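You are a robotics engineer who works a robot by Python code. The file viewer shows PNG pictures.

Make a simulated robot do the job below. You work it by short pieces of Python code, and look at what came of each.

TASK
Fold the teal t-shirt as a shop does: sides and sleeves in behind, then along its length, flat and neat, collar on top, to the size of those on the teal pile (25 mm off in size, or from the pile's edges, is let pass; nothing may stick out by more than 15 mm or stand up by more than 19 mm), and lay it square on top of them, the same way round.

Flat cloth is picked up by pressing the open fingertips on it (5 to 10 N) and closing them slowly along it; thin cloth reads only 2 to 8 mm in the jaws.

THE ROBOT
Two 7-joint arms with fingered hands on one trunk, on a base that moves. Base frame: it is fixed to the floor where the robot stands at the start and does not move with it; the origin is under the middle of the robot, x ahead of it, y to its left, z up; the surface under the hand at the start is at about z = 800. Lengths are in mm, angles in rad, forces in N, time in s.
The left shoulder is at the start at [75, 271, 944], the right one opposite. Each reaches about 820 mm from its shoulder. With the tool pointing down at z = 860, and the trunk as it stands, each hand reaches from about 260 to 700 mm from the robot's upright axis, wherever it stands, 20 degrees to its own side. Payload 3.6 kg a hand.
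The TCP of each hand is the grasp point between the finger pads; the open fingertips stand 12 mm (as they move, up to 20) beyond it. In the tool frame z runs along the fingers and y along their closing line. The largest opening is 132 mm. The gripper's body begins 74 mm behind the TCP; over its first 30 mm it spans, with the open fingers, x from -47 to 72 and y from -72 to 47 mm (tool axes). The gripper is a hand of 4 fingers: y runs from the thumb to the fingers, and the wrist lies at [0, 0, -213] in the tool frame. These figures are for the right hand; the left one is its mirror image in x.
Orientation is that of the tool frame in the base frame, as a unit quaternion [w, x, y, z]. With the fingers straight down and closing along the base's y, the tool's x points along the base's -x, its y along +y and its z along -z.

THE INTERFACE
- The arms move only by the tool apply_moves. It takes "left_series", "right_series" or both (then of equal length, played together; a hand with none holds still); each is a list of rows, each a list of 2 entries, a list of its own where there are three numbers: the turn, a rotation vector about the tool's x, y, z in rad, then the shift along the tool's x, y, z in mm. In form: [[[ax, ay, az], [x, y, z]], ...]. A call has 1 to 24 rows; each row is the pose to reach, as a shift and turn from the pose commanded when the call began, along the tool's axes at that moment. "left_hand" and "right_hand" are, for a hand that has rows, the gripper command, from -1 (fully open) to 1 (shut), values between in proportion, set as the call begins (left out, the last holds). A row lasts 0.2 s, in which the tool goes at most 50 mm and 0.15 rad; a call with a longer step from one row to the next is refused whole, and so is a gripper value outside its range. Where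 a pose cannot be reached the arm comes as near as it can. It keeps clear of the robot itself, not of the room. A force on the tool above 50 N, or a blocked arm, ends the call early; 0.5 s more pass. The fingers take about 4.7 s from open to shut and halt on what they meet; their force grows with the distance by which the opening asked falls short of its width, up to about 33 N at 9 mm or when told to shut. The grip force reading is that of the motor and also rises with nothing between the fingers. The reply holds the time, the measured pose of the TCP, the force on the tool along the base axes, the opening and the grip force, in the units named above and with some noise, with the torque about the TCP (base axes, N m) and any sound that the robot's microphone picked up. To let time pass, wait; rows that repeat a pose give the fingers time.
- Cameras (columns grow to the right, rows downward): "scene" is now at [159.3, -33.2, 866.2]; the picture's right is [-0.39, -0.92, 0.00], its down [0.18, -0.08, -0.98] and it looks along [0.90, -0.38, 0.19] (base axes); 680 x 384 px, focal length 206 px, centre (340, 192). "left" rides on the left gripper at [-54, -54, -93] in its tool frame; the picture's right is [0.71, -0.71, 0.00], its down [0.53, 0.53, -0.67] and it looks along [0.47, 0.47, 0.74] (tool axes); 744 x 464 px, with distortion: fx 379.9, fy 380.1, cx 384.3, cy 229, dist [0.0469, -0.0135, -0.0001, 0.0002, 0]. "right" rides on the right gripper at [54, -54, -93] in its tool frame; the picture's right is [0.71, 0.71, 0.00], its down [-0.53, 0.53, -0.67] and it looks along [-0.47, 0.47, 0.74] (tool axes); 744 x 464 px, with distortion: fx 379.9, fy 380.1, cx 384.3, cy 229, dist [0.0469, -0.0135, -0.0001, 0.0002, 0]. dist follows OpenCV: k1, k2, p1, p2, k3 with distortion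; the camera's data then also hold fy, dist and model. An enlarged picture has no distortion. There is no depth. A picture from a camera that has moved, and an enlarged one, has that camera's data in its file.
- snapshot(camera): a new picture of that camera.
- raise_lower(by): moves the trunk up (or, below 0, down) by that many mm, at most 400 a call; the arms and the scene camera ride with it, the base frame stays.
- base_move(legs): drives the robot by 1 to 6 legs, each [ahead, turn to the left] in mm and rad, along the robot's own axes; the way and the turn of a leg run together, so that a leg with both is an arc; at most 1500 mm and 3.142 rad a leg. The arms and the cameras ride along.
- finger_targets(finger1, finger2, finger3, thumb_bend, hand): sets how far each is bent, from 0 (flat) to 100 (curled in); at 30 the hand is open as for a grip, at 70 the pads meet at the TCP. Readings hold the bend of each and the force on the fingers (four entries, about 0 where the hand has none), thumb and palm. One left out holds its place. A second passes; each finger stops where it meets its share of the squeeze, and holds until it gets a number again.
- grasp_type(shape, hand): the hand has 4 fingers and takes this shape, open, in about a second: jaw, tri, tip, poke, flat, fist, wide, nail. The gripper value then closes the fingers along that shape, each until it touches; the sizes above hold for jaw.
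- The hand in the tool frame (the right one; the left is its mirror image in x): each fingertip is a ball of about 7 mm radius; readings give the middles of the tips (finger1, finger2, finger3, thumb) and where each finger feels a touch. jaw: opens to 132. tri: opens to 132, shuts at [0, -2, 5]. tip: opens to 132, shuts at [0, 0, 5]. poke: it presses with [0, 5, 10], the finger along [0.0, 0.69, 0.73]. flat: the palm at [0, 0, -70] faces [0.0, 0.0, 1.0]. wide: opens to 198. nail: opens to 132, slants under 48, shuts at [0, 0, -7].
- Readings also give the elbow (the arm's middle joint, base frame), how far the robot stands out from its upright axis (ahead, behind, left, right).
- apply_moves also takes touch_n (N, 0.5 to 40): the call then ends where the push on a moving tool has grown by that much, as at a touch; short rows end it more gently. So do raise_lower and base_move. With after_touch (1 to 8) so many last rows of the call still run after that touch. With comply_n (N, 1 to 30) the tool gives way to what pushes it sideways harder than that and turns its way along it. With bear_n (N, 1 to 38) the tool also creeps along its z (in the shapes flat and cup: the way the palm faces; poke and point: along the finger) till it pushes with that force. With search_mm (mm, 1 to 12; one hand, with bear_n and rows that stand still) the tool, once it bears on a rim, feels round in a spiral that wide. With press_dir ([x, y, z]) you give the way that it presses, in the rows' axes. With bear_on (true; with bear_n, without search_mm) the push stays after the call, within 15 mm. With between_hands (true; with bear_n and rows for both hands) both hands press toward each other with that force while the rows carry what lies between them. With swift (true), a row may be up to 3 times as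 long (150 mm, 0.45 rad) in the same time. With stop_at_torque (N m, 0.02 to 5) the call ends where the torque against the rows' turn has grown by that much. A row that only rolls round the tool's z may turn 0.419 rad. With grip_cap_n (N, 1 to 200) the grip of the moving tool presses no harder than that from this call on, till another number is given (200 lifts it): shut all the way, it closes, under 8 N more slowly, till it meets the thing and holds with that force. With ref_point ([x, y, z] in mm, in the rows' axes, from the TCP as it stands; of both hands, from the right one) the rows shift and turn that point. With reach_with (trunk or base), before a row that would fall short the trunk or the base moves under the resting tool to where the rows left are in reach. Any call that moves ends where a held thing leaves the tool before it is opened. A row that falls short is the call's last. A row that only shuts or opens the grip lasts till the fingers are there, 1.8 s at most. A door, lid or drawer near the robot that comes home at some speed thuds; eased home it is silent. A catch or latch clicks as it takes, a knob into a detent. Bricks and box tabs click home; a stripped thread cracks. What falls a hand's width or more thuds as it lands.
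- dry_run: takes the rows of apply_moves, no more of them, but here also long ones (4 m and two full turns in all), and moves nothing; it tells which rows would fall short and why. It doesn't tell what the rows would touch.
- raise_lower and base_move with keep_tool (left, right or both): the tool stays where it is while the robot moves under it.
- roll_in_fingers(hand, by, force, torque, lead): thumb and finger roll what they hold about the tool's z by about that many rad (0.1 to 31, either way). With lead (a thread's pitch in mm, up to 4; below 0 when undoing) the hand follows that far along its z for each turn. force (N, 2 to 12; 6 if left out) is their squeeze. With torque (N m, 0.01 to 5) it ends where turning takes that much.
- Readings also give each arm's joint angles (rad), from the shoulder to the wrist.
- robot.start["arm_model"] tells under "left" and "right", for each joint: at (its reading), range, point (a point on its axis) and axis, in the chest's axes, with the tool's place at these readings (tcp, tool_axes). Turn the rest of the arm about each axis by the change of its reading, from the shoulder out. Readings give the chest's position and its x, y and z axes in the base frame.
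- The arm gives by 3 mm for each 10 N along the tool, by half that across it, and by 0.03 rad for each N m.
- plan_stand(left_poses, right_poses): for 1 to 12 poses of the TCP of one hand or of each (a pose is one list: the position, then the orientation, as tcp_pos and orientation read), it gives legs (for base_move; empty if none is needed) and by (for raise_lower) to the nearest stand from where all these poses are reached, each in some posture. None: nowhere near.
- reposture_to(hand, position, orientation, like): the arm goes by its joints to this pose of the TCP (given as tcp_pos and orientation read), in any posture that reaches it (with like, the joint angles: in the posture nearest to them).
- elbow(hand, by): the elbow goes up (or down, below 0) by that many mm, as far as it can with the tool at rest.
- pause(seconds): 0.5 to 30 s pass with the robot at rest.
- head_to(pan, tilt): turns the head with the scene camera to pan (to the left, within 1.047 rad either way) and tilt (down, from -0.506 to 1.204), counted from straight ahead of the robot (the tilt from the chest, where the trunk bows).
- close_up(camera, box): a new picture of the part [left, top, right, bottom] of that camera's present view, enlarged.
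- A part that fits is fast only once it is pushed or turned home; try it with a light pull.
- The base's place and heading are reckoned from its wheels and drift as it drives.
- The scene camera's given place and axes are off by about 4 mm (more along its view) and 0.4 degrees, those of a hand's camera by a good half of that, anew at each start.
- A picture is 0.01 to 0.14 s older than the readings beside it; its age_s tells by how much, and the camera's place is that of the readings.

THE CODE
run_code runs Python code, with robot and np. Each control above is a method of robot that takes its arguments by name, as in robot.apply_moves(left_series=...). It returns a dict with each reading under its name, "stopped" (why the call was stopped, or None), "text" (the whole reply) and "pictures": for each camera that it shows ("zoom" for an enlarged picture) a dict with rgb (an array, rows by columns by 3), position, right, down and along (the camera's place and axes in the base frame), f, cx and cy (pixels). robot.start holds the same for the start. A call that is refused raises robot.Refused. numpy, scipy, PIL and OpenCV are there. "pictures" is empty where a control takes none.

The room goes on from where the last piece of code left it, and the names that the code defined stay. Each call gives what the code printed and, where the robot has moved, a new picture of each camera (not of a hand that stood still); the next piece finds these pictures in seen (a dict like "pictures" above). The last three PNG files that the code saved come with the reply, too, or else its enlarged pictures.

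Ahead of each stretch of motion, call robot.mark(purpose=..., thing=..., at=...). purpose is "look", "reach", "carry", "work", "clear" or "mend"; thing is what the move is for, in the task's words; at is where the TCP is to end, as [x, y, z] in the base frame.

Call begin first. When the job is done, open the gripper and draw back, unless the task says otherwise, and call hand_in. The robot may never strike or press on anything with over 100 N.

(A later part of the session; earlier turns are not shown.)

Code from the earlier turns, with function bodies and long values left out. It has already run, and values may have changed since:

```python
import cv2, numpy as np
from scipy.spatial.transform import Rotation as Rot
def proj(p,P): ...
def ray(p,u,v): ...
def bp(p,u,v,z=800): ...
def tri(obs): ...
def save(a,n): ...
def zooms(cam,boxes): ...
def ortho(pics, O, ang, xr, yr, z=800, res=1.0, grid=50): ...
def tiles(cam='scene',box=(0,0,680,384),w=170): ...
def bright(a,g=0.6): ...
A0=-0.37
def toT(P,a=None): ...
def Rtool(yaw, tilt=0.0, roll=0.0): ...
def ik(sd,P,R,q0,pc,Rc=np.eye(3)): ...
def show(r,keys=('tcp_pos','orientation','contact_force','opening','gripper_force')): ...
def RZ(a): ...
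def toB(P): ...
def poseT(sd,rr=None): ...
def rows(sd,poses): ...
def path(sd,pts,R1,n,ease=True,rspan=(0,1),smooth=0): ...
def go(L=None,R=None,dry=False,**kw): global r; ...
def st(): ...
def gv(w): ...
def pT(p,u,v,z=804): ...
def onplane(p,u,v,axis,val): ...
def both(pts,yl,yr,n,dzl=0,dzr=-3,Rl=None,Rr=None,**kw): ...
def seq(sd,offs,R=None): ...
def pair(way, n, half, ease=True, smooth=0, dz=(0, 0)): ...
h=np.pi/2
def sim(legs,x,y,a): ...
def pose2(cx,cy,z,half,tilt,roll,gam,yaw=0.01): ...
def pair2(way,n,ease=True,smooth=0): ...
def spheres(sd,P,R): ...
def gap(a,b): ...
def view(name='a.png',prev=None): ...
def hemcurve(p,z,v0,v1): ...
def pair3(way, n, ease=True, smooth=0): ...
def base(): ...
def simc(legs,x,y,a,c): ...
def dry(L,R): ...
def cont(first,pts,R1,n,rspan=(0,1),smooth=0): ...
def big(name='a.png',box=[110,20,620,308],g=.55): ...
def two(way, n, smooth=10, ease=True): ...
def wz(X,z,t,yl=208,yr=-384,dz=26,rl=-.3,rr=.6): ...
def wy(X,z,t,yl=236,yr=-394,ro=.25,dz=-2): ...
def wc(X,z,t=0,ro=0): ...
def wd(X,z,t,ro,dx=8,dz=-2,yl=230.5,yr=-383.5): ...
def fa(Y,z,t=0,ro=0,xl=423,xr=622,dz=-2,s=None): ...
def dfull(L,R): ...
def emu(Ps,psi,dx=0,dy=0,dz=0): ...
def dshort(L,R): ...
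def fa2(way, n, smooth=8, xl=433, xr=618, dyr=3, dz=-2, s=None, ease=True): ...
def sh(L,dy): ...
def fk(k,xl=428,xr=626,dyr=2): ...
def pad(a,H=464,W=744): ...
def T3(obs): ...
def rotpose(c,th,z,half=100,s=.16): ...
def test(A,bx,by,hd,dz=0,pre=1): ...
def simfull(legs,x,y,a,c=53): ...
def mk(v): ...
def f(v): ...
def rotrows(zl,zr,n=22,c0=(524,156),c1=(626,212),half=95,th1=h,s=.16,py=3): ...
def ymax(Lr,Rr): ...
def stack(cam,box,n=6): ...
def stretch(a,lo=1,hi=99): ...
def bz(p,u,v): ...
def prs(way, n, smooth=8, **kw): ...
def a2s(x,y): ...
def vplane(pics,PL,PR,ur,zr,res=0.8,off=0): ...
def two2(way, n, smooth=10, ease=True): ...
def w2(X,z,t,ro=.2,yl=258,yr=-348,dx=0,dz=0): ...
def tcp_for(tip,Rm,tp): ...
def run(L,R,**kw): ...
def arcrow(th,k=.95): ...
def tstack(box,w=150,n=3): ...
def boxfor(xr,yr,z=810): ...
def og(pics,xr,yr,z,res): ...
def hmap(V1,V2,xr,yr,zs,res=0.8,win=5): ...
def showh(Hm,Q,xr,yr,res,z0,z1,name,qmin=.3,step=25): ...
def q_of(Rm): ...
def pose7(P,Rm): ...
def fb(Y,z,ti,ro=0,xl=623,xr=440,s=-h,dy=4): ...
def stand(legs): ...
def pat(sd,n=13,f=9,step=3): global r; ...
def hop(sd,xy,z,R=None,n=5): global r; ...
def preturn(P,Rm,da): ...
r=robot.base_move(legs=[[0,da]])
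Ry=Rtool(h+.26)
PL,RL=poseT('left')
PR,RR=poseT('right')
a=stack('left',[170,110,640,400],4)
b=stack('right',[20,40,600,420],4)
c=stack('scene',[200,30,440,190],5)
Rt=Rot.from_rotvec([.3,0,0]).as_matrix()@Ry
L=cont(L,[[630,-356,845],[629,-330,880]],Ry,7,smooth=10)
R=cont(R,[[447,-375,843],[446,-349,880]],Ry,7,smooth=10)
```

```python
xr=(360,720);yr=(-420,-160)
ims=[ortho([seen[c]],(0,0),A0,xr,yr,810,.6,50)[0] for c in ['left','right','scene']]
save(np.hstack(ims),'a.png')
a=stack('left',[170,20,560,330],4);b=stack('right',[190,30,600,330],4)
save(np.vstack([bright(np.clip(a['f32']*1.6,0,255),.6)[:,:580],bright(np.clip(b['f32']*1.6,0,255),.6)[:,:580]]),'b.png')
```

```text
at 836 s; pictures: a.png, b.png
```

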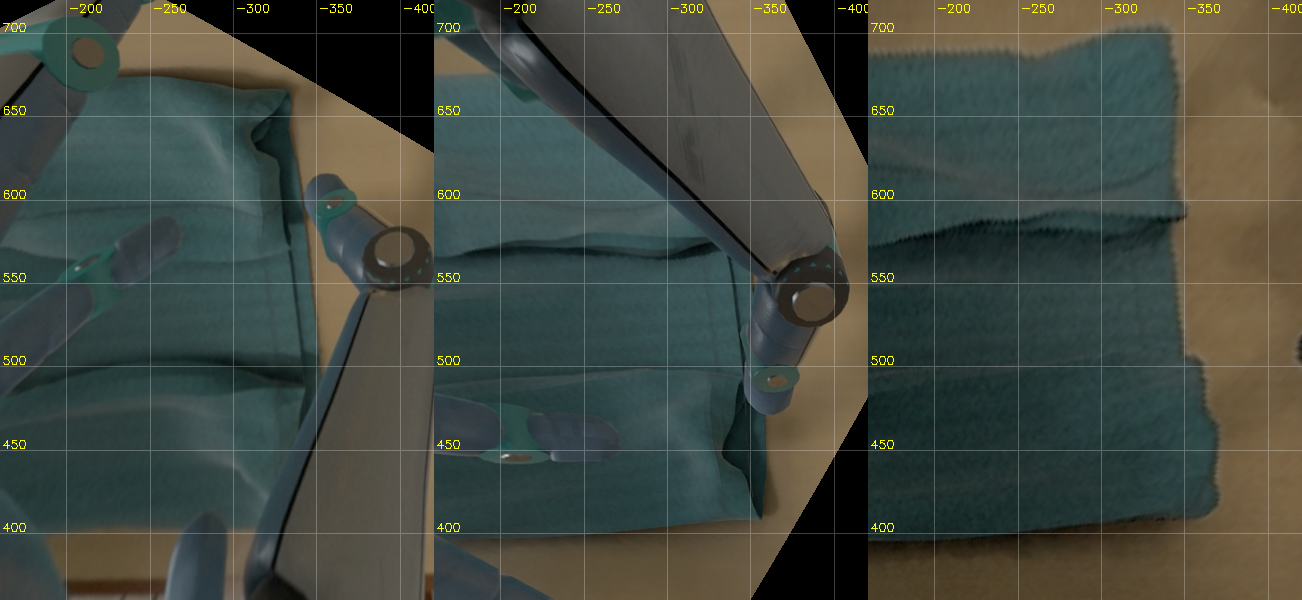

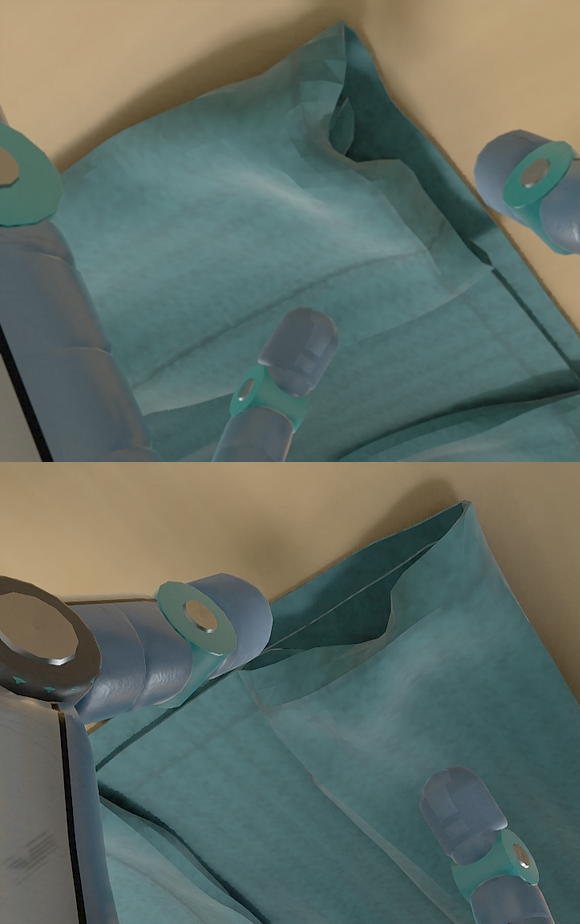

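```python
robot.mark(purpose='reach',thing='teal t-shirt (hem, all four layers)',at=toB([538,-293,815]).round().tolist())
L=path('left',[[628,-288,870],[628,-284,838]],Ry,7,smooth=10)
R=path('right',[[446,-306,870],[446,-302,837]],Ry,7,smooth=10)
print(min(gap(p,q) for p,q in zip(L,R)))
run(L,R,left_hand=gv(57),right_hand=gv(57))
go(seq('left',[[0,0,-3*i] for i in range(1,10)]),seq('right',[[0,0,-3*i] for i in range(1,10)]),touch_n=4)
```

```text
21.0
t 837.6 stopped None chest [181.4, -80.4, 1138.0]
  left [ 628.3 -283.9  837.4] z [ 0.01  0.   -1.  ] y [-0.25  0.97  0.  ] F [ 0.1 -0.4  0.3] open 55.3 grip 0.1 ff [0.0, 0.1, 0.0, 0.0, 0.0, 0.0]
  right [ 445.9 -302.5  837.3] z [ 0.  0. -1.] y [-0.26  0.97  0.  ] F [ 0.4 -0.  -0.6] open 57.8 grip 0.1 ff [0.0, 0.0, 0.0, 0.1, 0.0, 0.1]
  > left joints allow a turn about the tool's z of: [3.665, -2.269]
  > right joints allow a turn about the tool's z of: [4.538, -1.745]
  > stops so far: 1
t 839.9 stopped stopped in row 9 (left hand): the force on the tool changed by as much as was asked; the commanded pose now lies on the row's line, as far along as the tool got chest [181.4, -80.1, 1137.9]
  left [ 627.7 -283.9  818.4] z [ 0.  0. -1.] y [-0.25  0.97  0.  ] F [ 0.3 -0.7  1.2] open 57.5 grip 0.0 ff [0.1, 0.1, 0.0, 0.1, 0.1, 0.0]
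  right [ 445.5 -302.1  815.8] z [ 0.  0. -1.] y [-0.26  0.97  0.  ] F [ 0.4  0.1 -0.3] open 58.1 grip 0.1 ff [0.0, 0.0, 0.0, 0.1, 0.0, 0.0]
  > left joints allow a turn about the tool's z of: [3.665, -2.618]
  > right joints allow a turn about the tool's z of: [4.538, -1.745]
  > stops so far: 1
  > stopped in row 9 (left hand): the force on the tool changed by as much as was asked; the commanded pose now lies on the row's line, as far along as the tool got
at 840 s; pictures: scene, right, left
```

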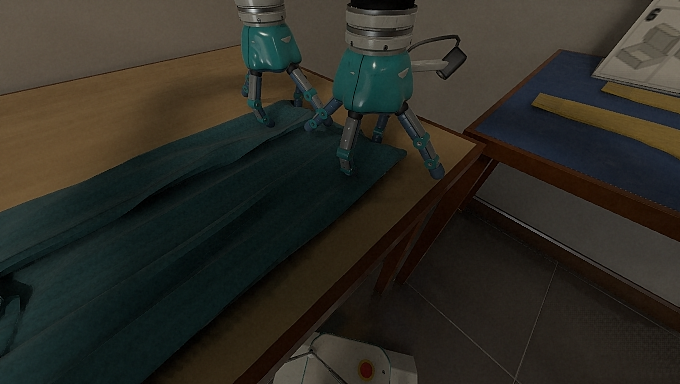

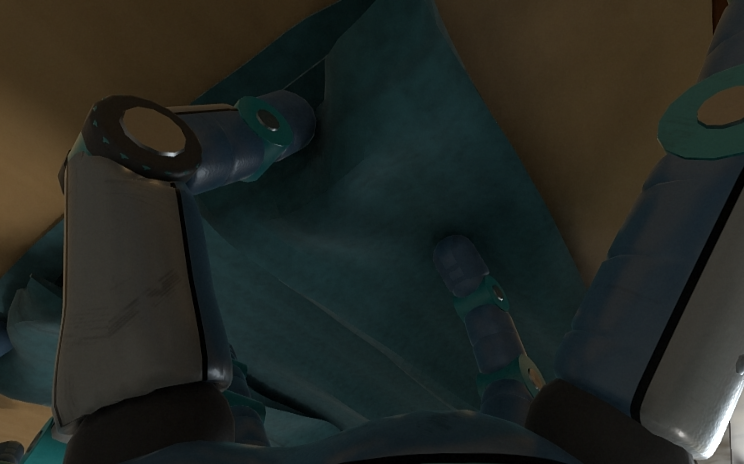

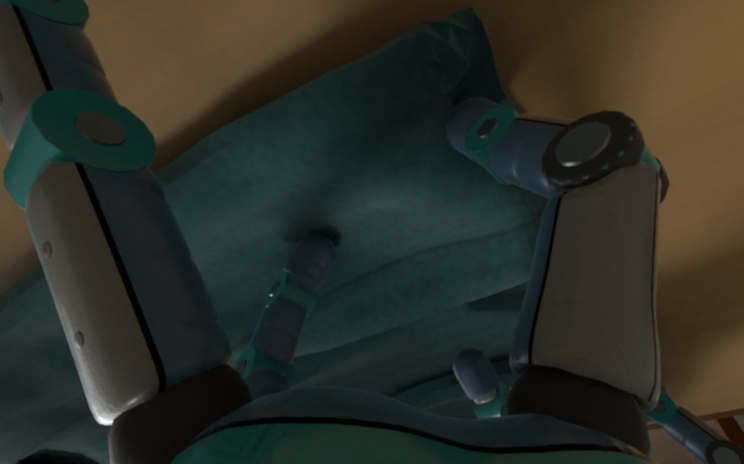

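```python
a=stack('left',[400,0,620,200],4);b=stack('right',[170,0,420,230],4)
A_=bright(np.clip(a['f32']*2,0,255),.6);B_=bright(np.clip(b['f32']*2,0,255),.6);hh=min(len(A_),len(B_))
save(np.hstack([A_[:hh],B_[:hh]]),'b.png')
c=stack('scene',[240,70,440,200],5);save(cv2.resize(bright(np.clip(c['f32']*1.6,0,255),.6),None,fx=1.6,fy=1.6),'c.png')
```

```text
at 840 s; pictures: b.png, c.png
```

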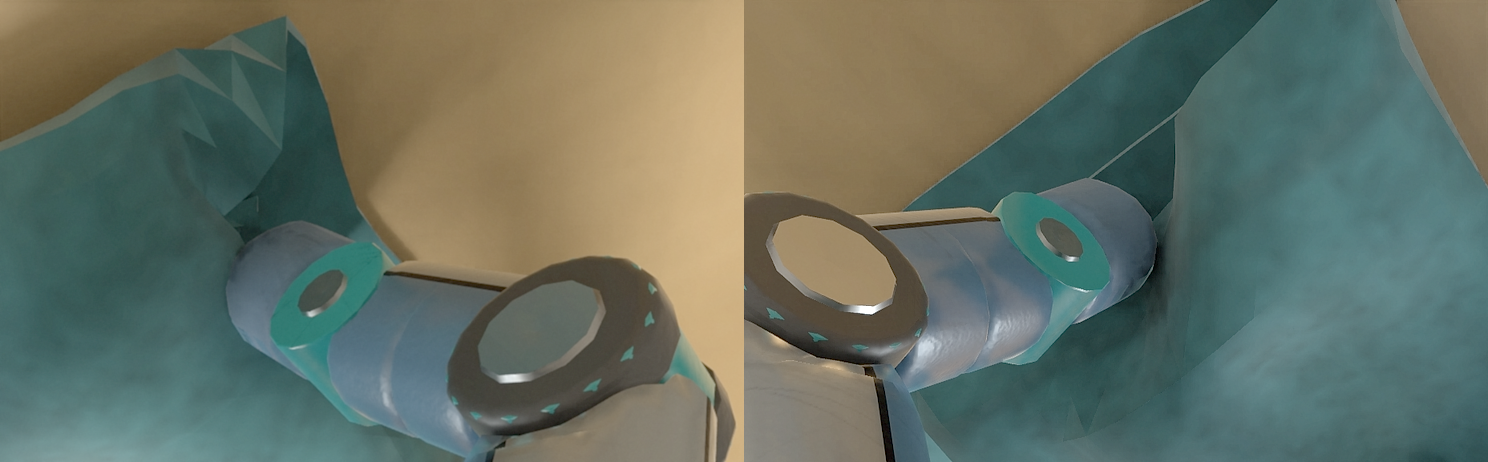

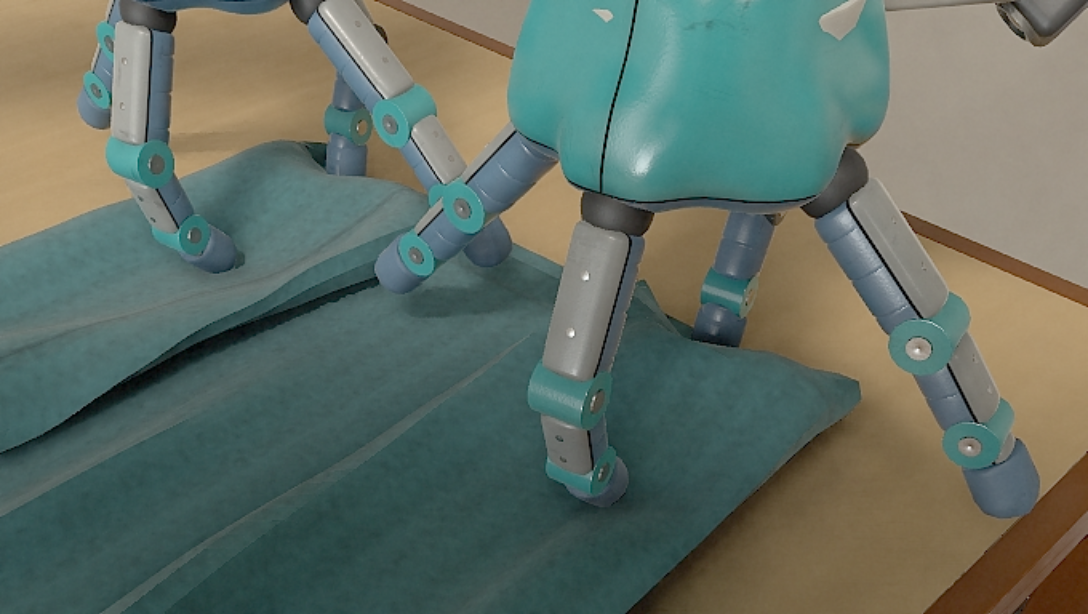

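```python
print([k for k in r.keys()])
t0={sd:np.array(r[sd+'_contact_torque']) if sd+'_contact_torque' in r else None for sd in ['left','right']};print(t0)
Rt=Rot.from_rotvec([.035,0,0]).as_matrix()@Ry
go(seq('left',[[0,0,0]]*5,Rt),seq('right',[[0,0,0]]*5,Rt),bear_n=8)
for sd in ['left','right']:
    print(sd,[ (k,r[k]) for k in r if k.startswith(sd) and ('torq' in k or 'tips' in k or 'touch' in k)])
```

```text
['stopped', 'text', 'time', 'left_tcp_pos', 'left_orientation', 'left_contact_force', 'left_torque', 'left_opening', 'left_gripper_force', 'left_shape', 'left_bend', 'left_finger forces', 'left_fingertips', 'left_joint angles', 'left_elbow', 'right_tcp_pos', 'right_orientation', 'right_contact_force', 'right_torque', 'right_opening', 'right_gripper_force', 'right_shape', 'right_bend', 'right_finger forces', 'right_fingertips', 'right_joint angles', 'right_elbow', "left joints allow a turn about the tool's z of", "right joints allow a turn about the tool's z of", 'trunk travel left (down, up)', 'robot x, y, heading', 'stands out', 'chest position', 'chest axes', 'head pan, tilt', 'stops so far', 'stopped in row 9 (left hand)', 'pictures']
{'left': None, 'right': None}
t 841.4 stopped None chest [180.9, -79.3, 1137.9]
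  left [ 628.2 -284.6  816.2] z [-0.    0.03 -1.  ] y [-0.26  0.96  0.03] F [ 0.5 -0.5  8.7] open 57.8 grip 0.0 ff [0.0, 0.0, 0.0, 0.1, 0.0, 0.0]
  right [ 445.6 -302.2  813.3] z [-0.    0.03 -1.  ] y [-0.25  0.97  0.03] F [ 0.3 -1.3  9.3] open 57.0 grip 0.0 ff [0.1, 0.1, 0.0, 0.0, 0.0, 0.0]
  > left joints allow a turn about the tool's z of: [3.665, -2.618]
  > right joints allow a turn about the tool's z of: [4.712, -1.745]
  > stops so far: 1
left [('left_torque', [0.16, -0.06, -0.02]), ('left_fingertips', [[-96.4, -0.8, -9.3], [0.4, 35.0, 5.1], [96.2, 0.3, -9.7], [-0.4, -35.0, 4.9]])]
right [('right_torque', [-0.16, 0.1, 0.03]), ('right_fingertips', [[96.1, -0.8, -10.6], [-0.7, 34.9, 4.3], [-95.5, -0.4, -8.9], [-0.6, -36.2, 4.6]])]
at 841 s; pictures: scene
```

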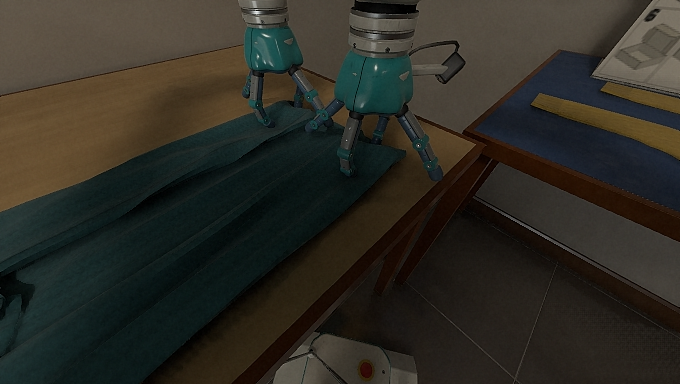

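```python
RtL=Rot.from_rotvec([.055,0,0]).as_matrix()@Ry;RtR=Rot.from_rotvec([.025,0,0]).as_matrix()@Ry
go(seq('left',[[0,0,-2]]*12,RtL),seq('right',[[0,0,-2]]*12,RtR),left_hand=1,right_hand=1,bear_n=9)
print(r['left_torque'],r['right_torque'])
robot.mark(purpose='work',thing='teal t-shirt (fold along its length)',at=toB([517,275,840]).round().tolist())
PL,RL=poseT('left');PR,RR=poseT('right')
L=path('left',[PL+[0,2,20],PL+[-1,12,75]],Ry,7);R=path('right',[PR+[0,2,20],PR+[-1,14,77]],Ry,7)
run(L,R)
```

```text
t 844.3 stopped None chest [181.0, -79.2, 1137.8]
  left [ 627.7 -283.3  814.3] z [-0.01  0.06 -1.  ] y [-0.25  0.97  0.06] F [-0.3  0.8  4.1] open 18.4 grip 33.1 ff [0.0, 0.1, 0.0, 0.0, 0.0, 0.1]
  right [ 445.9 -300.9  813. ] z [-0.    0.04 -1.  ] y [-0.25  0.97  0.04] F [ 0.9 -0.5  9.2] open 16.5 grip 5.5 ff [0.0, 0.1, 0.0, 0.0, 0.1, 0.0]
  > left joints allow a turn about the tool's z of: [3.665, -2.618]
  > right joints allow a turn about the tool's z of: [4.712, -1.745]
  > stops so far: 1
[0.2, -0.03, 0.0] [0.18, 0.06, -0.01]
t 846.4 stopped None chest [181.4, -80.3, 1138.0]
  left [ 626.9 -271.9  886.6] z [ 0.  0. -1.] y [-0.26  0.97  0.  ] F [-0.2 -0.1 -0.4] open 15.6 grip 32.7 ff [0.0, 0.0, 0.0, 0.0, 0.0, 0.0]
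  right [ 444.2 -287.1  885.6] z [ 0.   -0.01 -1.  ] y [-0.26  0.97 -0.01] F [ 0.9  0.2 -0.9] open 14.6 grip 32.4 ff [0.0, 0.1, 0.0, 0.0, 0.0, 0.0]
  > left joints allow a turn about the tool's z of: [3.665, -2.269]
  > right joints allow a turn about the tool's z of: [4.363, -1.745]
  > stops so far: 1
at 846 s; pictures: scene, right, left
```

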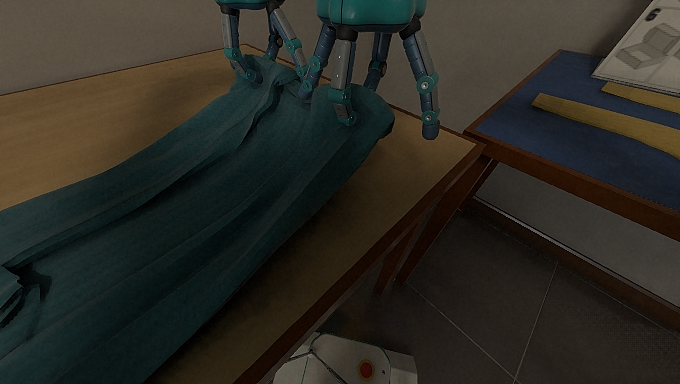

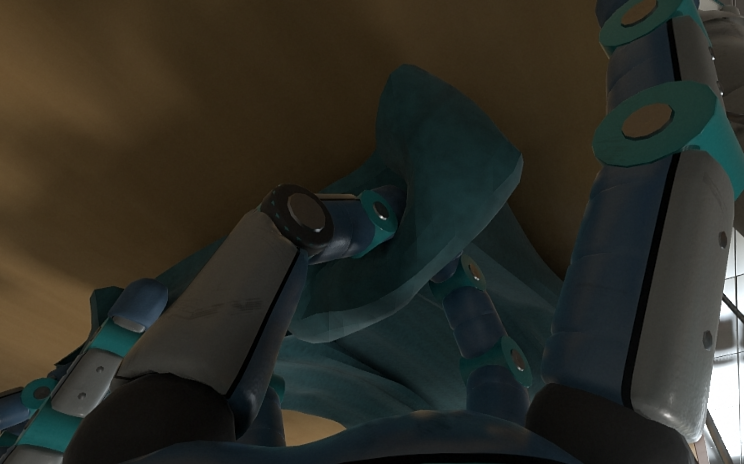

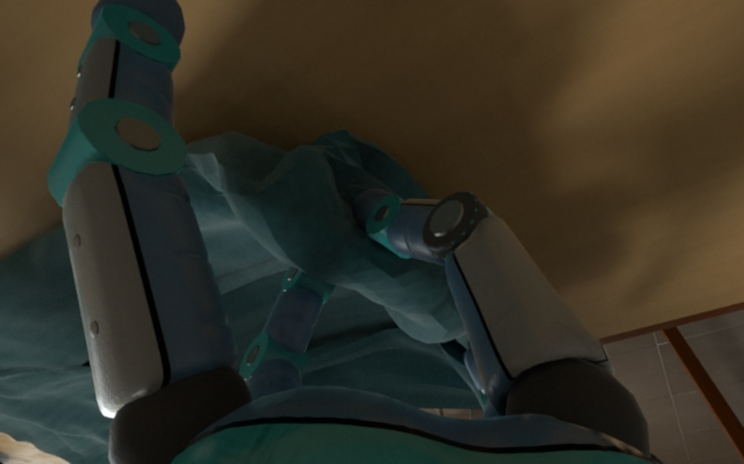

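```python
a=stack('left',[150,80,560,400],4);b=stack('right',[60,40,600,420],4)
save(bright(np.clip(a['f32']*1.8,0,255),.6),'a.png');save(bright(np.clip(b['f32']*1.8,0,255),.6),'b.png')
c=stack('scene',[180,30,440,200],5);save(cv2.resize(bright(np.clip(c['f32']*1.8,0,255),.6),None,fx=1.6,fy=1.6),'c.png')
```

```text
at 847 s; pictures: a.png, b.png, c.png
```

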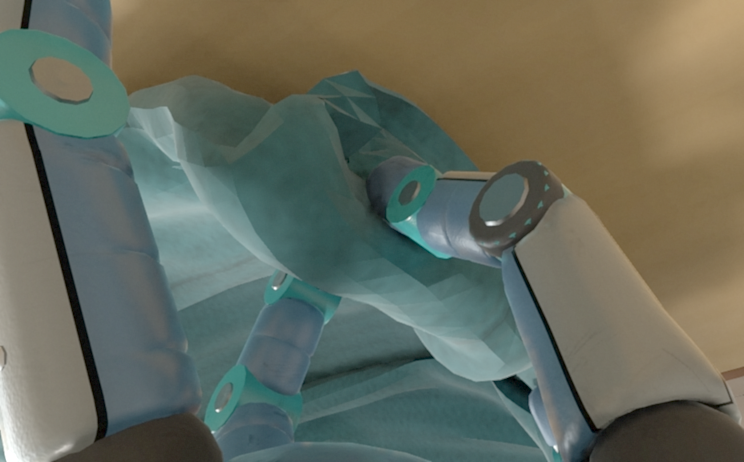

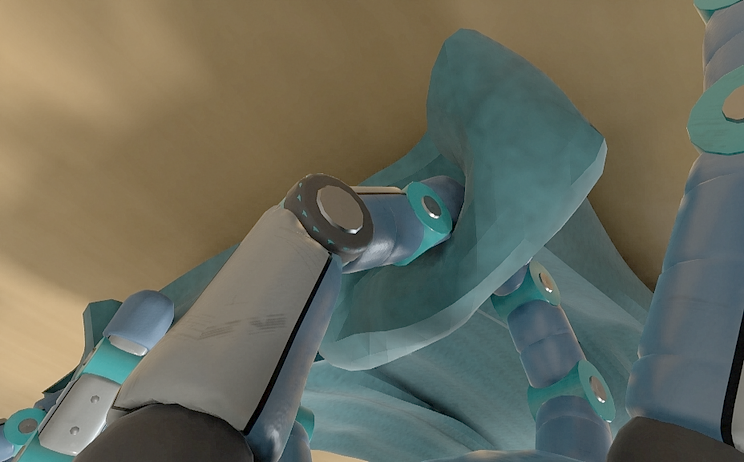

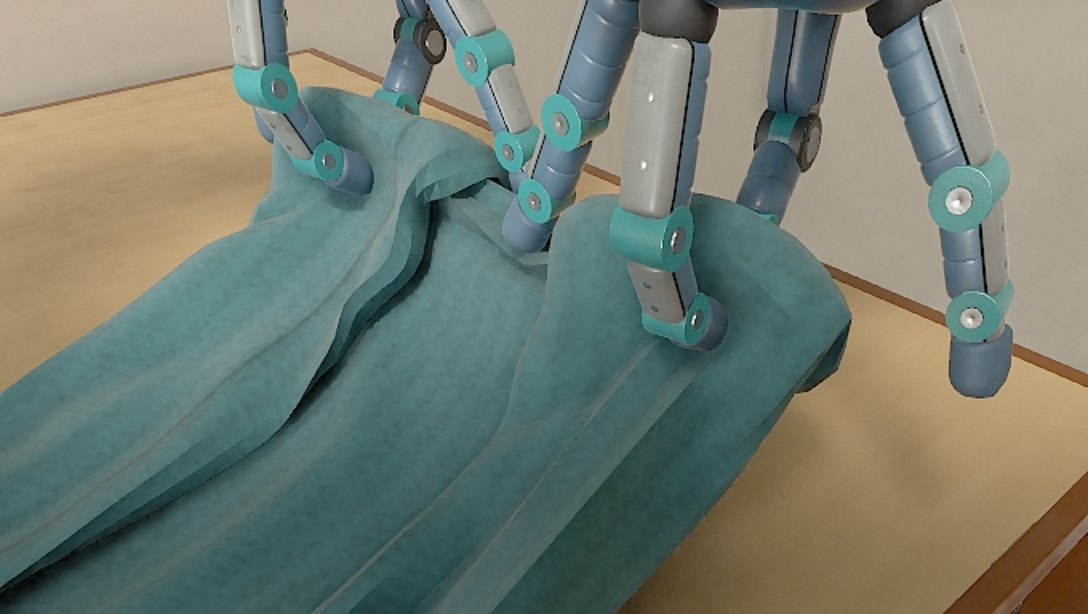

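```python
def arcp(th,ti,ro=0,k=.96):
    u=(1-np.cos(th))/2
    yl=-8-(268-32*u)*np.cos(th);yr_=-12-(282-34*u)*np.cos(th)
    z=max(812+k*262*np.sin(th),842)
    yaw=h+.26-.1*u
    Rt=Rot.from_rotvec([ti,0,0]).as_matrix()
    return (np.array([627-13*u,yl,z-3*np.sin(th)]),Rt@Rot.from_rotvec([0,ro,0]).as_matrix()@Rtool(yaw)),(np.array([444-14*u,yr_,z+4*np.sin(th)]),Rt@Rot.from_rotvec([0,-ro,0]).as_matrix()@Rtool(yaw))
def emu(Ps,psi,dx=0,dy=0,dz=0):
    bx,by,_=base();b=np.array([bx,by,0]);M=RZ(-psi)
    return [(b+M@(P-b-np.array([dx,dy,dz])),M@Rm) for P,Rm in Ps]
ths=[.5,.8,1.1,1.3,1.5,1.7,1.9,2.2,2.5,2.8,3.1]
tis=np.interp(ths,[.3,1.2,2.5,3.1],[0,-.2,-.55,-.6])
A=[arcp(t,ti) for t,ti in zip(ths,tis)]
for t,a in zip(ths,A):print(t,a[0][0].round(),a[1][0].round(),gap(*a))
b=base()
for (bx,by,hd) in [b,(122,93,-.95),(75,158,-.95),(60,140,-.5),(40,160,-.2),(40,170,0),(60,200,0),(40,220,0.1)]:
    print((bx,by,hd),test(A,bx,by,hd)[:420])
```

```text
0.5 [ 626. -241.  931.] [ 443. -258.  935.] 22.2
0.8 [ 625. -191.  990.] [ 442. -205.  995.] 22.6
1.1 [ 623. -126. 1033.] [ 440. -136. 1040.] 23.2
1.3 [ 622.  -77. 1051.] [ 439.  -84. 1058.] 23.6
1.5 [ 621.  -26. 1060.] [ 437.  -31. 1067.] 23.9
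1.7 [ 620.   24. 1058.] [ 436.   22. 1065.] 24.2
1.9 [ 618.   72. 1047.] [ 435.   72. 1054.] 24.5
2.2 [ 617.  135. 1013.] [ 433.  138. 1019.] 24.9
2.5 [615. 184. 961.] [431. 189. 965.] 25.3
2.8 [614. 215. 895.] [430. 223. 898.] 25.9
3.1 [614. 228. 842.] [430. 236. 842.] 26.5
(np.float64(191.8), np.float64(-4.8), -0.95) left row 6, 7, 8, 9, 10, 11  s end (1 is at the shoulder) short by 30.0 mm and 0.035 rad | right row 3, 4, 5, 6, 7, 8, 9, 10, 11   would meet the robot's body short by 31.0 mm and 0.017 rad
(122, 93, -0.95) right row 3, 4, 5, 6, 7, 8, 9, 10, 11   would meet the robot's body short by 10.0 mm and 0.0 rad
(75, 158, -0.95) right row 1, 2, 3, 4, 5, 6, 7, 8, 9, 10, 11   would meet the robot's body short by 7.0 mm and 0.0 rad
(60, 140, -0.5) left row 1, 2, 3  row 1: the arm is stretched short by 123.0 mm and 0.157 rad | right row 7, 8, 9, 10, 11   would meet the robot's body short by 51.0 mm and 0.07 rad
(40, 160, -0.2) left row 1, 2, 3, 4, 5, 6   would meet the robot's body short by 260.0 mm and 0.384 rad | right row 8, 9, 10, 11   would meet the robot's body short by 9.0 mm and 0.017 rad
(40, 170, 0) left row 1, 2, 3, 4, 5, 6, 7   would meet the robot's body short by 344.0 mm and 0.524 rad | right row 10, 11   would meet the robot's body short by 65.0 mm and 0.035 rad
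(60, 200, 0) left row 1, 2, 3, 4, 5, 6, 7   would meet the robot's body short by 365.0 mm and 0.524 rad | right row 11   would meet the robot's body short by 57.0 mm and 0.035 rad
(40, 220, 0.1) left row 1, 2, 3, 4, 5, 6, 7, 8, 9   would meet the robot's body short by 428.0 mm and 0.628 rad
at 847 s; pictures: scene
```

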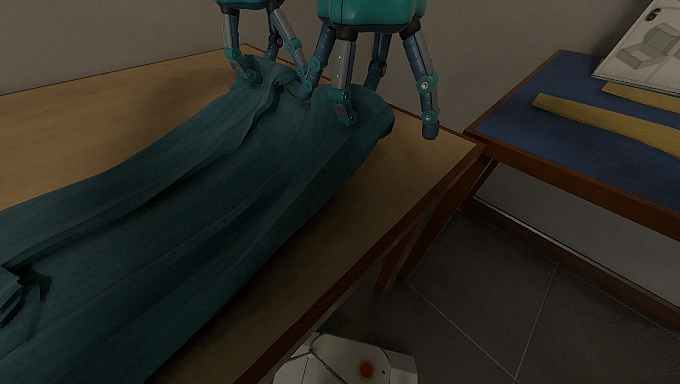

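```python
def pose2(YL,YR,z,ti,rl=0,rr=0,xl=614,xr=430,yaw=h+.18):
    Rt=Rot.from_rotvec([ti,0,0]).as_matrix()
    return (np.array([xl,YL,z]),Rt@Rot.from_rotvec([0,rl,0]).as_matrix()@Rtool(yaw)),(np.array([xr,YR,z]),Rt@Rot.from_rotvec([0,rr,0]).as_matrix()@Rtool(yaw))
def ok(A,bx,by,hd,dz=0):
    t=test(A,bx,by,hd,dz)
    if t.startswith('every'): return '.'
    return ('L' if 'left row' in t else '')+('R' if 'right row' in t else '')
END=[pose2(228,236,842,-.6),pose2(300,308,842,-.5)]
import time
t0=time.time()
for hd in (-.45,-.3,-.15,0,.15):
    print('hd',hd)
    for bx in (0,50,100):
        print(bx,[ok(END,bx,by,hd) for by in (170,220,270,320,370,420)])
print(time.time()-t0)
```

```text
hd -0.45
0 ['R', 'R', 'R', 'R', 'R', 'R']
50 ['R', 'R', 'R', 'R', 'R', 'R']
100 ['R', 'R', 'R', 'R', 'R', '.']
hd -0.3
0 ['R', 'R', 'R', 'R', 'R', '.']
50 ['R', 'R', 'R', 'R', 'R', '.']
100 ['R', 'R', 'R', 'R', '.', '.']
hd -0.15
0 ['R', 'R', 'R', 'R', 'L', 'L']
50 ['R', 'R', 'R', 'R', '.', '.']
100 ['R', 'R', 'R', '.', '.', '.']
hd 0
0 ['R', 'R', 'LR', 'LR', 'LR', 'L']
50 ['R', 'R', 'R', '.', 'L', 'L']
100 ['R', 'R', '.', '.', '.', 'L']
hd 0.15
0 ['LR', 'LR', 'LR', 'LR', 'L', 'L']
50 ['R', '.', 'L', 'LR', 'L', 'L']
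100 ['R', '.', '.', '.', 'L', 'L']
45.252811431884766
at 847 s; pictures: scene
```

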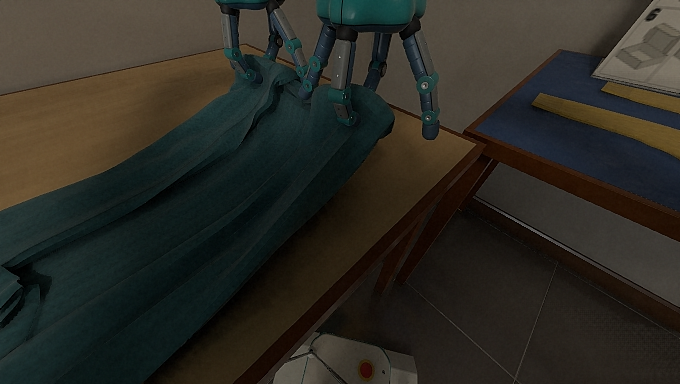

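```python
END=[pose2(150,155,1000,-.1),pose2(228,236,848,0),pose2(340,346,840,.25)]
for hd in (-.3,-.15,0,.15):
    print('hd',hd)
    for bx in (20,60,100):
        print(bx,[ok(END,bx,by,hd) for by in (80,120,160,200,240)])
print('now',[ (t,ok([arcp(t,ti,ro)],*base())) for t,ti,ro in [(1.1,0,0),(1.1,.2,0),(1.3,.2,0),(1.3,.4,0),(1.5,.4,0),(1.5,.6,0),(1.7,.6,0)]])
```

```text
hd -0.3
20 ['R', 'R', 'R', 'R', 'R']
60 ['R', 'R', 'R', 'R', 'R']
100 ['R', 'R', 'R', 'R', 'R']
hd -0.15
20 ['R', 'R', 'R', 'R', 'L']
60 ['R', 'R', 'R', 'R', '.']
100 ['R', 'R', 'R', '.', '.']
hd 0
20 ['R', 'R', 'L', 'L', 'L']
60 ['R', 'R', '.', '.', 'L']
100 ['R', 'R', '.', '.', '.']
hd 0.15
20 ['LR', 'LR', 'L', 'L', 'L']
60 ['R', '.', 'L', 'L', 'L']
100 ['R', '.', '.', 'L', 'L']
now [(1.1, '.'), (1.1, '.'), (1.3, 'R'), (1.3, '.'), (1.5, 'R'), (1.5, '.'), (1.7, 'R')]
at 847 s; pictures: scene
```

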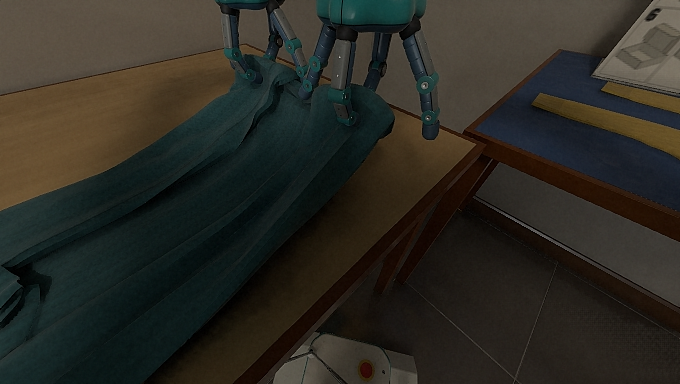

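```python
def arcq(th,ti,rl=0,rr=0,k=.96):
    a=arcp(th,0,0,k);Rt=Rot.from_rotvec([ti,0,0]).as_matrix()
    return (a[0][0],Rt@Rot.from_rotvec([0,rl,0]).as_matrix()@a[0][1]),(a[1][0],Rt@Rot.from_rotvec([0,rr,0]).as_matrix()@a[1][1])
Ps=[(157,44,-.95),(122,93,-.95),(87,142,-.95),(58,182,-.95),(48,172,-.6),(45,157,-.3),(55,142,0),(70,142,0.1)]
for th in (1.2,1.5,1.8,2.1):
    for ti,rl,rr in [(0,0,0),(.3,0,0),(0,-.25,0),(.3,-.25,0)]:
        print(th,ti,rl,[ok([arcq(th,ti,rl,rr)],*p) for p in Ps],gap(*arcq(th,ti,rl,rr)))
```

```text
1.2 0 0 ['R', 'R', 'R', 'R', 'L', 'L', 'L', 'L'] 24.4
1.2 0.3 0 ['.', '.', '.', 'R', 'L', 'L', 'L', 'L'] 26.3
1.2 0 -0.25 ['R', 'R', 'R', 'R', '.', 'L', 'L', 'L'] 1.6
1.2 0.3 -0.25 ['.', '.', '.', 'R', 'L', 'L', 'L', 'L'] 1.7
1.5 0 0 ['R', 'R', 'R', 'R', '.', 'L', 'L', 'L'] 25.3
1.5 0.3 0 ['R', 'R', 'R', 'R', '.', 'L', 'L', 'L'] 27.1
1.5 0 -0.25 ['R', 'R', 'R', 'R', '.', '.', 'L', 'L'] 1.6
1.5 0.3 -0.25 ['R', 'R', 'R', 'R', '.', 'L', 'L', 'L'] 1.6
1.8 0 0 ['R', 'R', 'R', 'R', '.', '.', 'L', 'L'] 26.1
1.8 0.3 0 ['R', 'R', 'R', 'R', '.', 'L', 'L', 'L'] 27.6
1.8 0 -0.25 ['LR', 'R', 'R', 'R', '.', '.', 'L', 'L'] 1.6
1.8 0.3 -0.25 ['R', 'R', 'R', 'R', '.', '.', 'L', 'L'] 1.6
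2.1 0 0 ['R', 'R', 'R', 'R', 'R', '.', 'L', 'L'] 26.7
2.1 0.3 0 ['R', 'R', 'R', 'R', '.', '.', 'L', 'L'] 27.9
2.1 0 -0.25 ['LR', 'R', 'R', 'R', 'R', '.', '.', '.'] 1.7
2.1 0.3 -0.25 ['LR', 'R', 'R', 'R', '.', '.', 'L', 'L'] 1.6
at 847 s; pictures: scene
```

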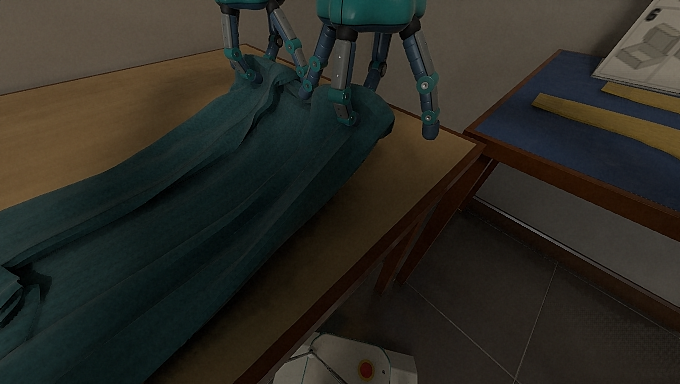

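```python
Ps=[(157,44,-.95),(122,93,-.95),(87,142,-.95),(66,170,-.95),(56,160,-.8),(50,150,-.6),(48,135,-.3),(55,120,0),(90,130,0.1)]
for dz,k in ((100,.96),(0,.78),(80,.78)):
  for th in (1.2,1.5,1.8,2.1):
    for ti in (0,.3):
        print(dz,k,th,ti,[ok([arcq(th,ti,-.08,0,k)],*p,dz) for p in Ps])
```

```text
100 0.96 1.2 0 ['.', '.', 'R', 'R', '.', '.', 'L', 'L', 'L']
100 0.96 1.2 0.3 ['.', '.', '.', 'R', '.', 'L', 'L', 'L', 'L']
100 0.96 1.5 0 ['R', 'R', 'R', 'R', 'R', '.', '.', 'L', 'L']
100 0.96 1.5 0.3 ['R', '.', 'R', 'R', '.', '.', 'L', 'L', 'L']
100 0.96 1.8 0 ['LR', 'R', 'R', 'R', 'R', '.', '.', 'L', 'L']
100 0.96 1.8 0.3 ['R', 'R', 'R', 'R', 'R', '.', '.', 'L', 'L']
100 0.96 2.1 0 ['LR', 'R', 'R', 'R', 'R', 'R', '.', '.', '.']
100 0.96 2.1 0.3 ['LR', 'R', 'R', 'R', 'R', '.', '.', 'L', 'L']
0 0.78 1.2 0 ['.', '.', 'R', 'R', '.', '.', 'L', 'L', 'L']
0 0.78 1.2 0.3 ['.', '.', '.', 'R', '.', 'L', 'L', 'L', 'L']
0 0.78 1.5 0 ['R', 'R', 'R', 'R', 'R', '.', '.', 'L', 'L']
0 0.78 1.5 0.3 ['R', 'R', 'R', 'R', '.', '.', 'L', 'L', 'L']
0 0.78 1.8 0 ['R', 'R', 'R', 'R', 'R', '.', '.', 'L', 'L']
0 0.78 1.8 0.3 ['R', 'R', 'R', 'R', 'R', '.', '.', 'L', 'L']
0 0.78 2.1 0 ['LR', 'R', 'R', 'R', 'R', 'R', '.', '.', '.']
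0 0.78 2.1 0.3 ['LR', 'R', 'R', 'R', 'R', '.', '.', 'L', 'L']
80 0.78 1.2 0 ['.', '.', 'R', 'R', '.', '.', 'L', 'L', 'L']
80 0.78 1.2 0.3 ['.', '.', '.', 'R', '.', 'L', 'L', 'L', 'L']
80 0.78 1.5 0 ['R', 'R', 'R', 'R', '.', '.', '.', 'L', 'L']
80 0.78 1.5 0.3 ['R', '.', 'R', 'R', '.', '.', 'L', 'L', 'L']
80 0.78 1.8 0 ['LR', 'R', 'R', 'R', 'R', '.', '.', 'L', 'L']
80 0.78 1.8 0.3 ['R', 'R', 'R', 'R', 'R', '.', '.', 'L', 'L']
80 0.78 2.1 0 ['LR', 'R', 'R', 'R', 'R', 'R', '.', '.', '.']
80 0.78 2.1 0.3 ['LR', 'R', 'R', 'R', 'R', '.', '.', 'L', 'L']
at 847 s; pictures: scene
```

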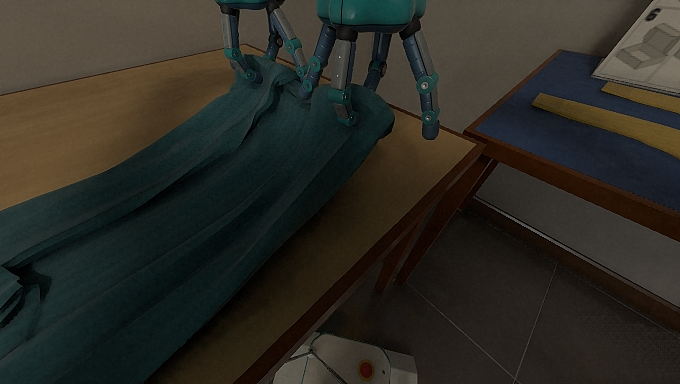

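```python
def arcrows(t0,t1,ti0,ti1,n,k0=.84,k1=.84,rl0=0,rl1=0):
    v=np.minimum(1,np.minimum(np.arange(1,n+1),np.arange(n,0,-1))/3.);t=np.cumsum(v)/v.sum()
    A=[arcq(t0+(t1-t0)*u,ti0+(ti1-ti0)*u,rl0+(rl1-rl0)*u,0,k0+(k1-k0)*u) for u in t]
    # blend from the present pose
    a0=arcq(t0,ti0,rl0,0,k0);dl=poseT('left')[0]-a0[0][0];dr=poseT('right')[0]-a0[1][0]
    return [(a[0][0]+dl*(1-u),a[0][1]) for a,u in zip(A,t)],[(a[1][0]+dr*(1-u),a[1][1]) for a,u in zip(A,t)]
L,R=arcrows(.33,1.2,0,.2,14,.92,.84,0,-.06)
print(min(gap(p,q) for p,q in zip(L,R)),L[-1][0],R[-1][0])
for legs in ([[-150,0],[-50,.35]],[[-130,0],[-75,.38]],[[-120,0],[-80,.3]]):
    tr=simfull(legs,*base());print(legs,tr[-1].round(2),[ok([(L[-1],R[-1])],*p) for p in tr[9::10]])
```

```text
23.0 [ 622.8553254  -101.4150044  1014.32704478] [ 439.53650428 -110.25695835 1020.85131838]
[[-150, 0], [-50, 0.35]] [ 56.09 138.83  -0.6 ] ['.', '.', '.', '.', '.', '.', '.', '.', '.', '.']
[[-130, 0], [-75, 0.38]] [ 48.35 137.79  -0.57] ['.', '.', '.', '.', '.', '.', '.', '.', '.', 'L']
[[-120, 0], [-80, 0.3]] [ 55.11 138.95  -0.65] ['.', '.', '.', '.', '.', '.', '.', '.', '.', '.']
at 847 s; pictures: scene
```

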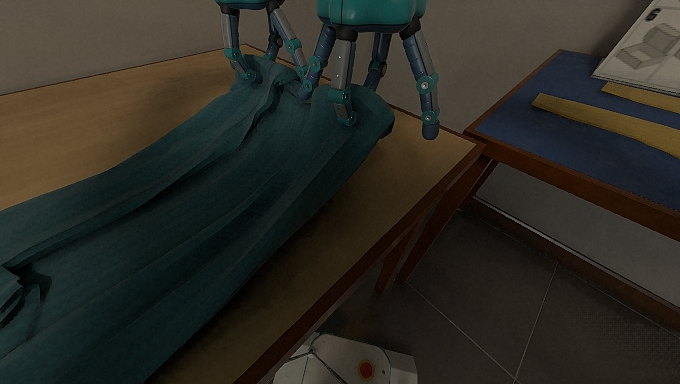

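```python
run(L,R)
r2=robot.head_to(pan=0.65,tilt=0.6)
z1=big('a.png',[60,0,620,316],.55)
```

```text
t 849.8 stopped None chest [181.2, -80.1, 1138.9]
  left [ 622.2  -99.9 1012.8] z [ 0.06  0.19 -0.98] y [-0.23  0.96  0.17] F [-0.1 -0.3  0.4] open 15.5 grip 32.9 ff [0.0, 0.0, 0.0, 0.0, 0.1, 0.0]
  right [ 440.1 -110.3 1020.6] z [-0.    0.2  -0.98] y [-0.23  0.95  0.2 ] F [ 0.5 -0.  -1.4] open 14.3 grip 33.1 ff [0.0, 0.0, 0.1, 0.0, 0.0, 0.0]
  > left joints allow a turn about the tool's z of: [3.84, -2.094]
  > right joints allow a turn about the tool's z of: [3.84, -2.094]
  > stops so far: 1
at 851 s; pictures: scene, right, left, a.png
```

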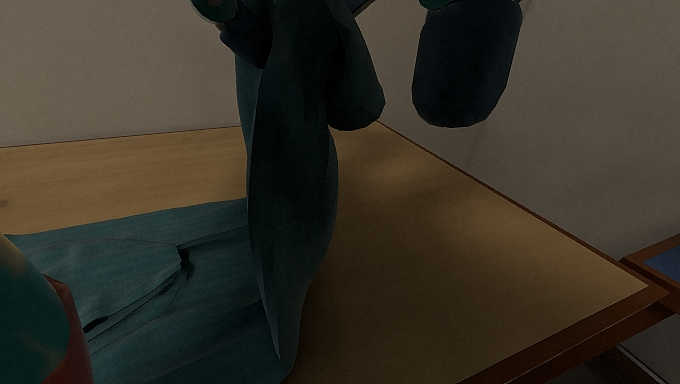

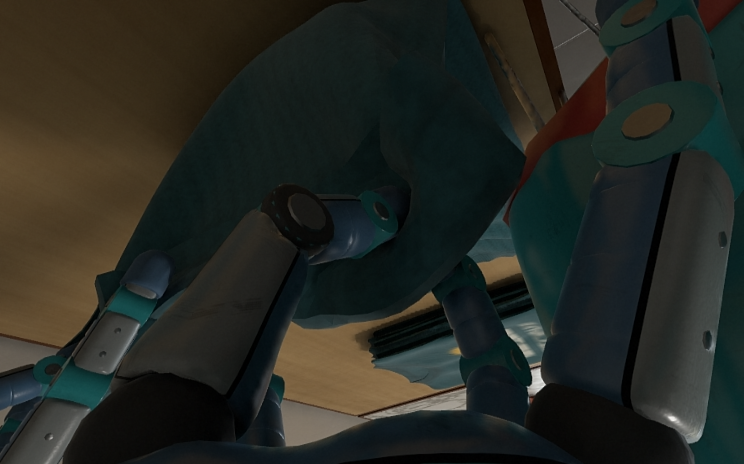

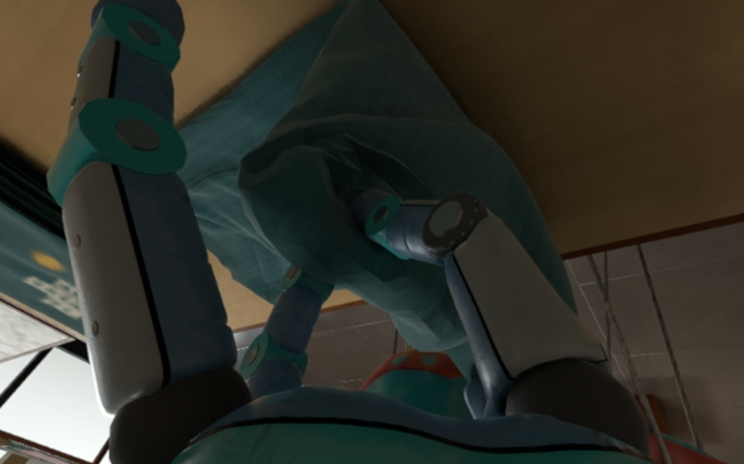

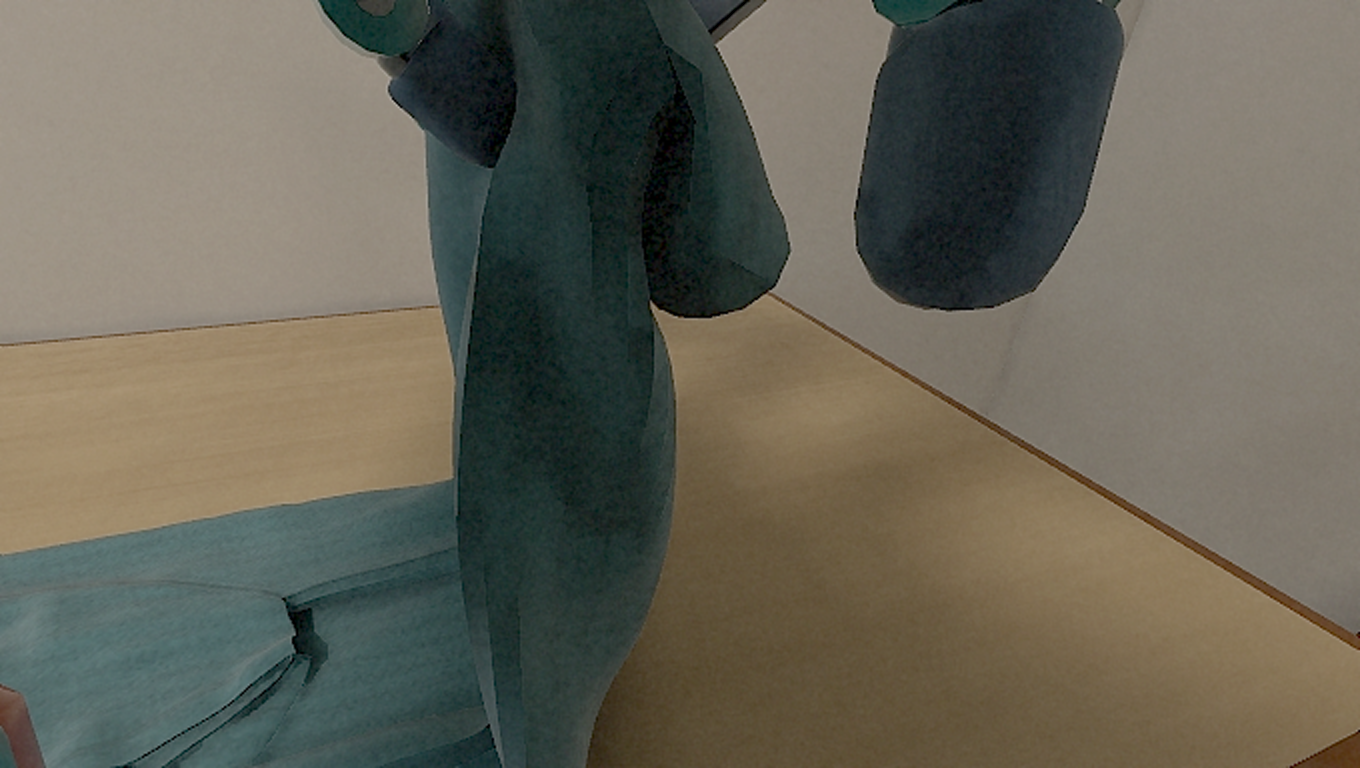

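```python
r=robot.base_move(legs=[[-145,0],[-55,.33]],keep_tool='both');st();print(base())
print(r['text'][:300])
L,R=arcrows(1.2,2.0,.2,.15,12,.84,.88,-.06,-.08)
print(dshort(L,R),min(gap(p,q) for p,q in zip(L,R)))
```

```text
t 858.1 stopped None chest [109.1, 97.3, 1138.7]
  left [ 624.2 -101.8 1012.8] z [ 0.06  0.2  -0.98] y [-0.23  0.96  0.18] F [-0.1 -0.4  0.1] open 15.4 grip 32.7 ff [0.0, 0.0, 0.0, 0.1, 0.0, 0.0]
  right [ 441.7 -112.  1020.1] z [-0.    0.2  -0.98] y [-0.23  0.95  0.2 ] F [ 0.4  0.1 -1.5] open 14.2 grip 33.1 ff [0.0, 0.0, 0.0, 0.1, 0.0, 0.0]
  > stops so far: 1
(np.float64(59.5), np.float64(140.8), -0.617)
time: 858.1
left_tcp_pos: [545.2, -320.6, 1012.8]
left_orientation: [0.058, 0.069, 0.992, 0.085]
left_contact_force: [-0.2, -0.3, 0.1]
left_torque: [0.03, 0.04, 0.02]
left_opening: 15.4
left_gripper_force: 32.7
left_shape: tip
left_bend: [28.0, 62.0, 28.0, 70.0]
left_finger forces: [0.0, 0.0, 0.0, 0
right row 10, 11, 12   would meet the robot's body short by 10.0 mm and 0.0 rad 25.2
at 858 s; pictures: scene, right, left
```

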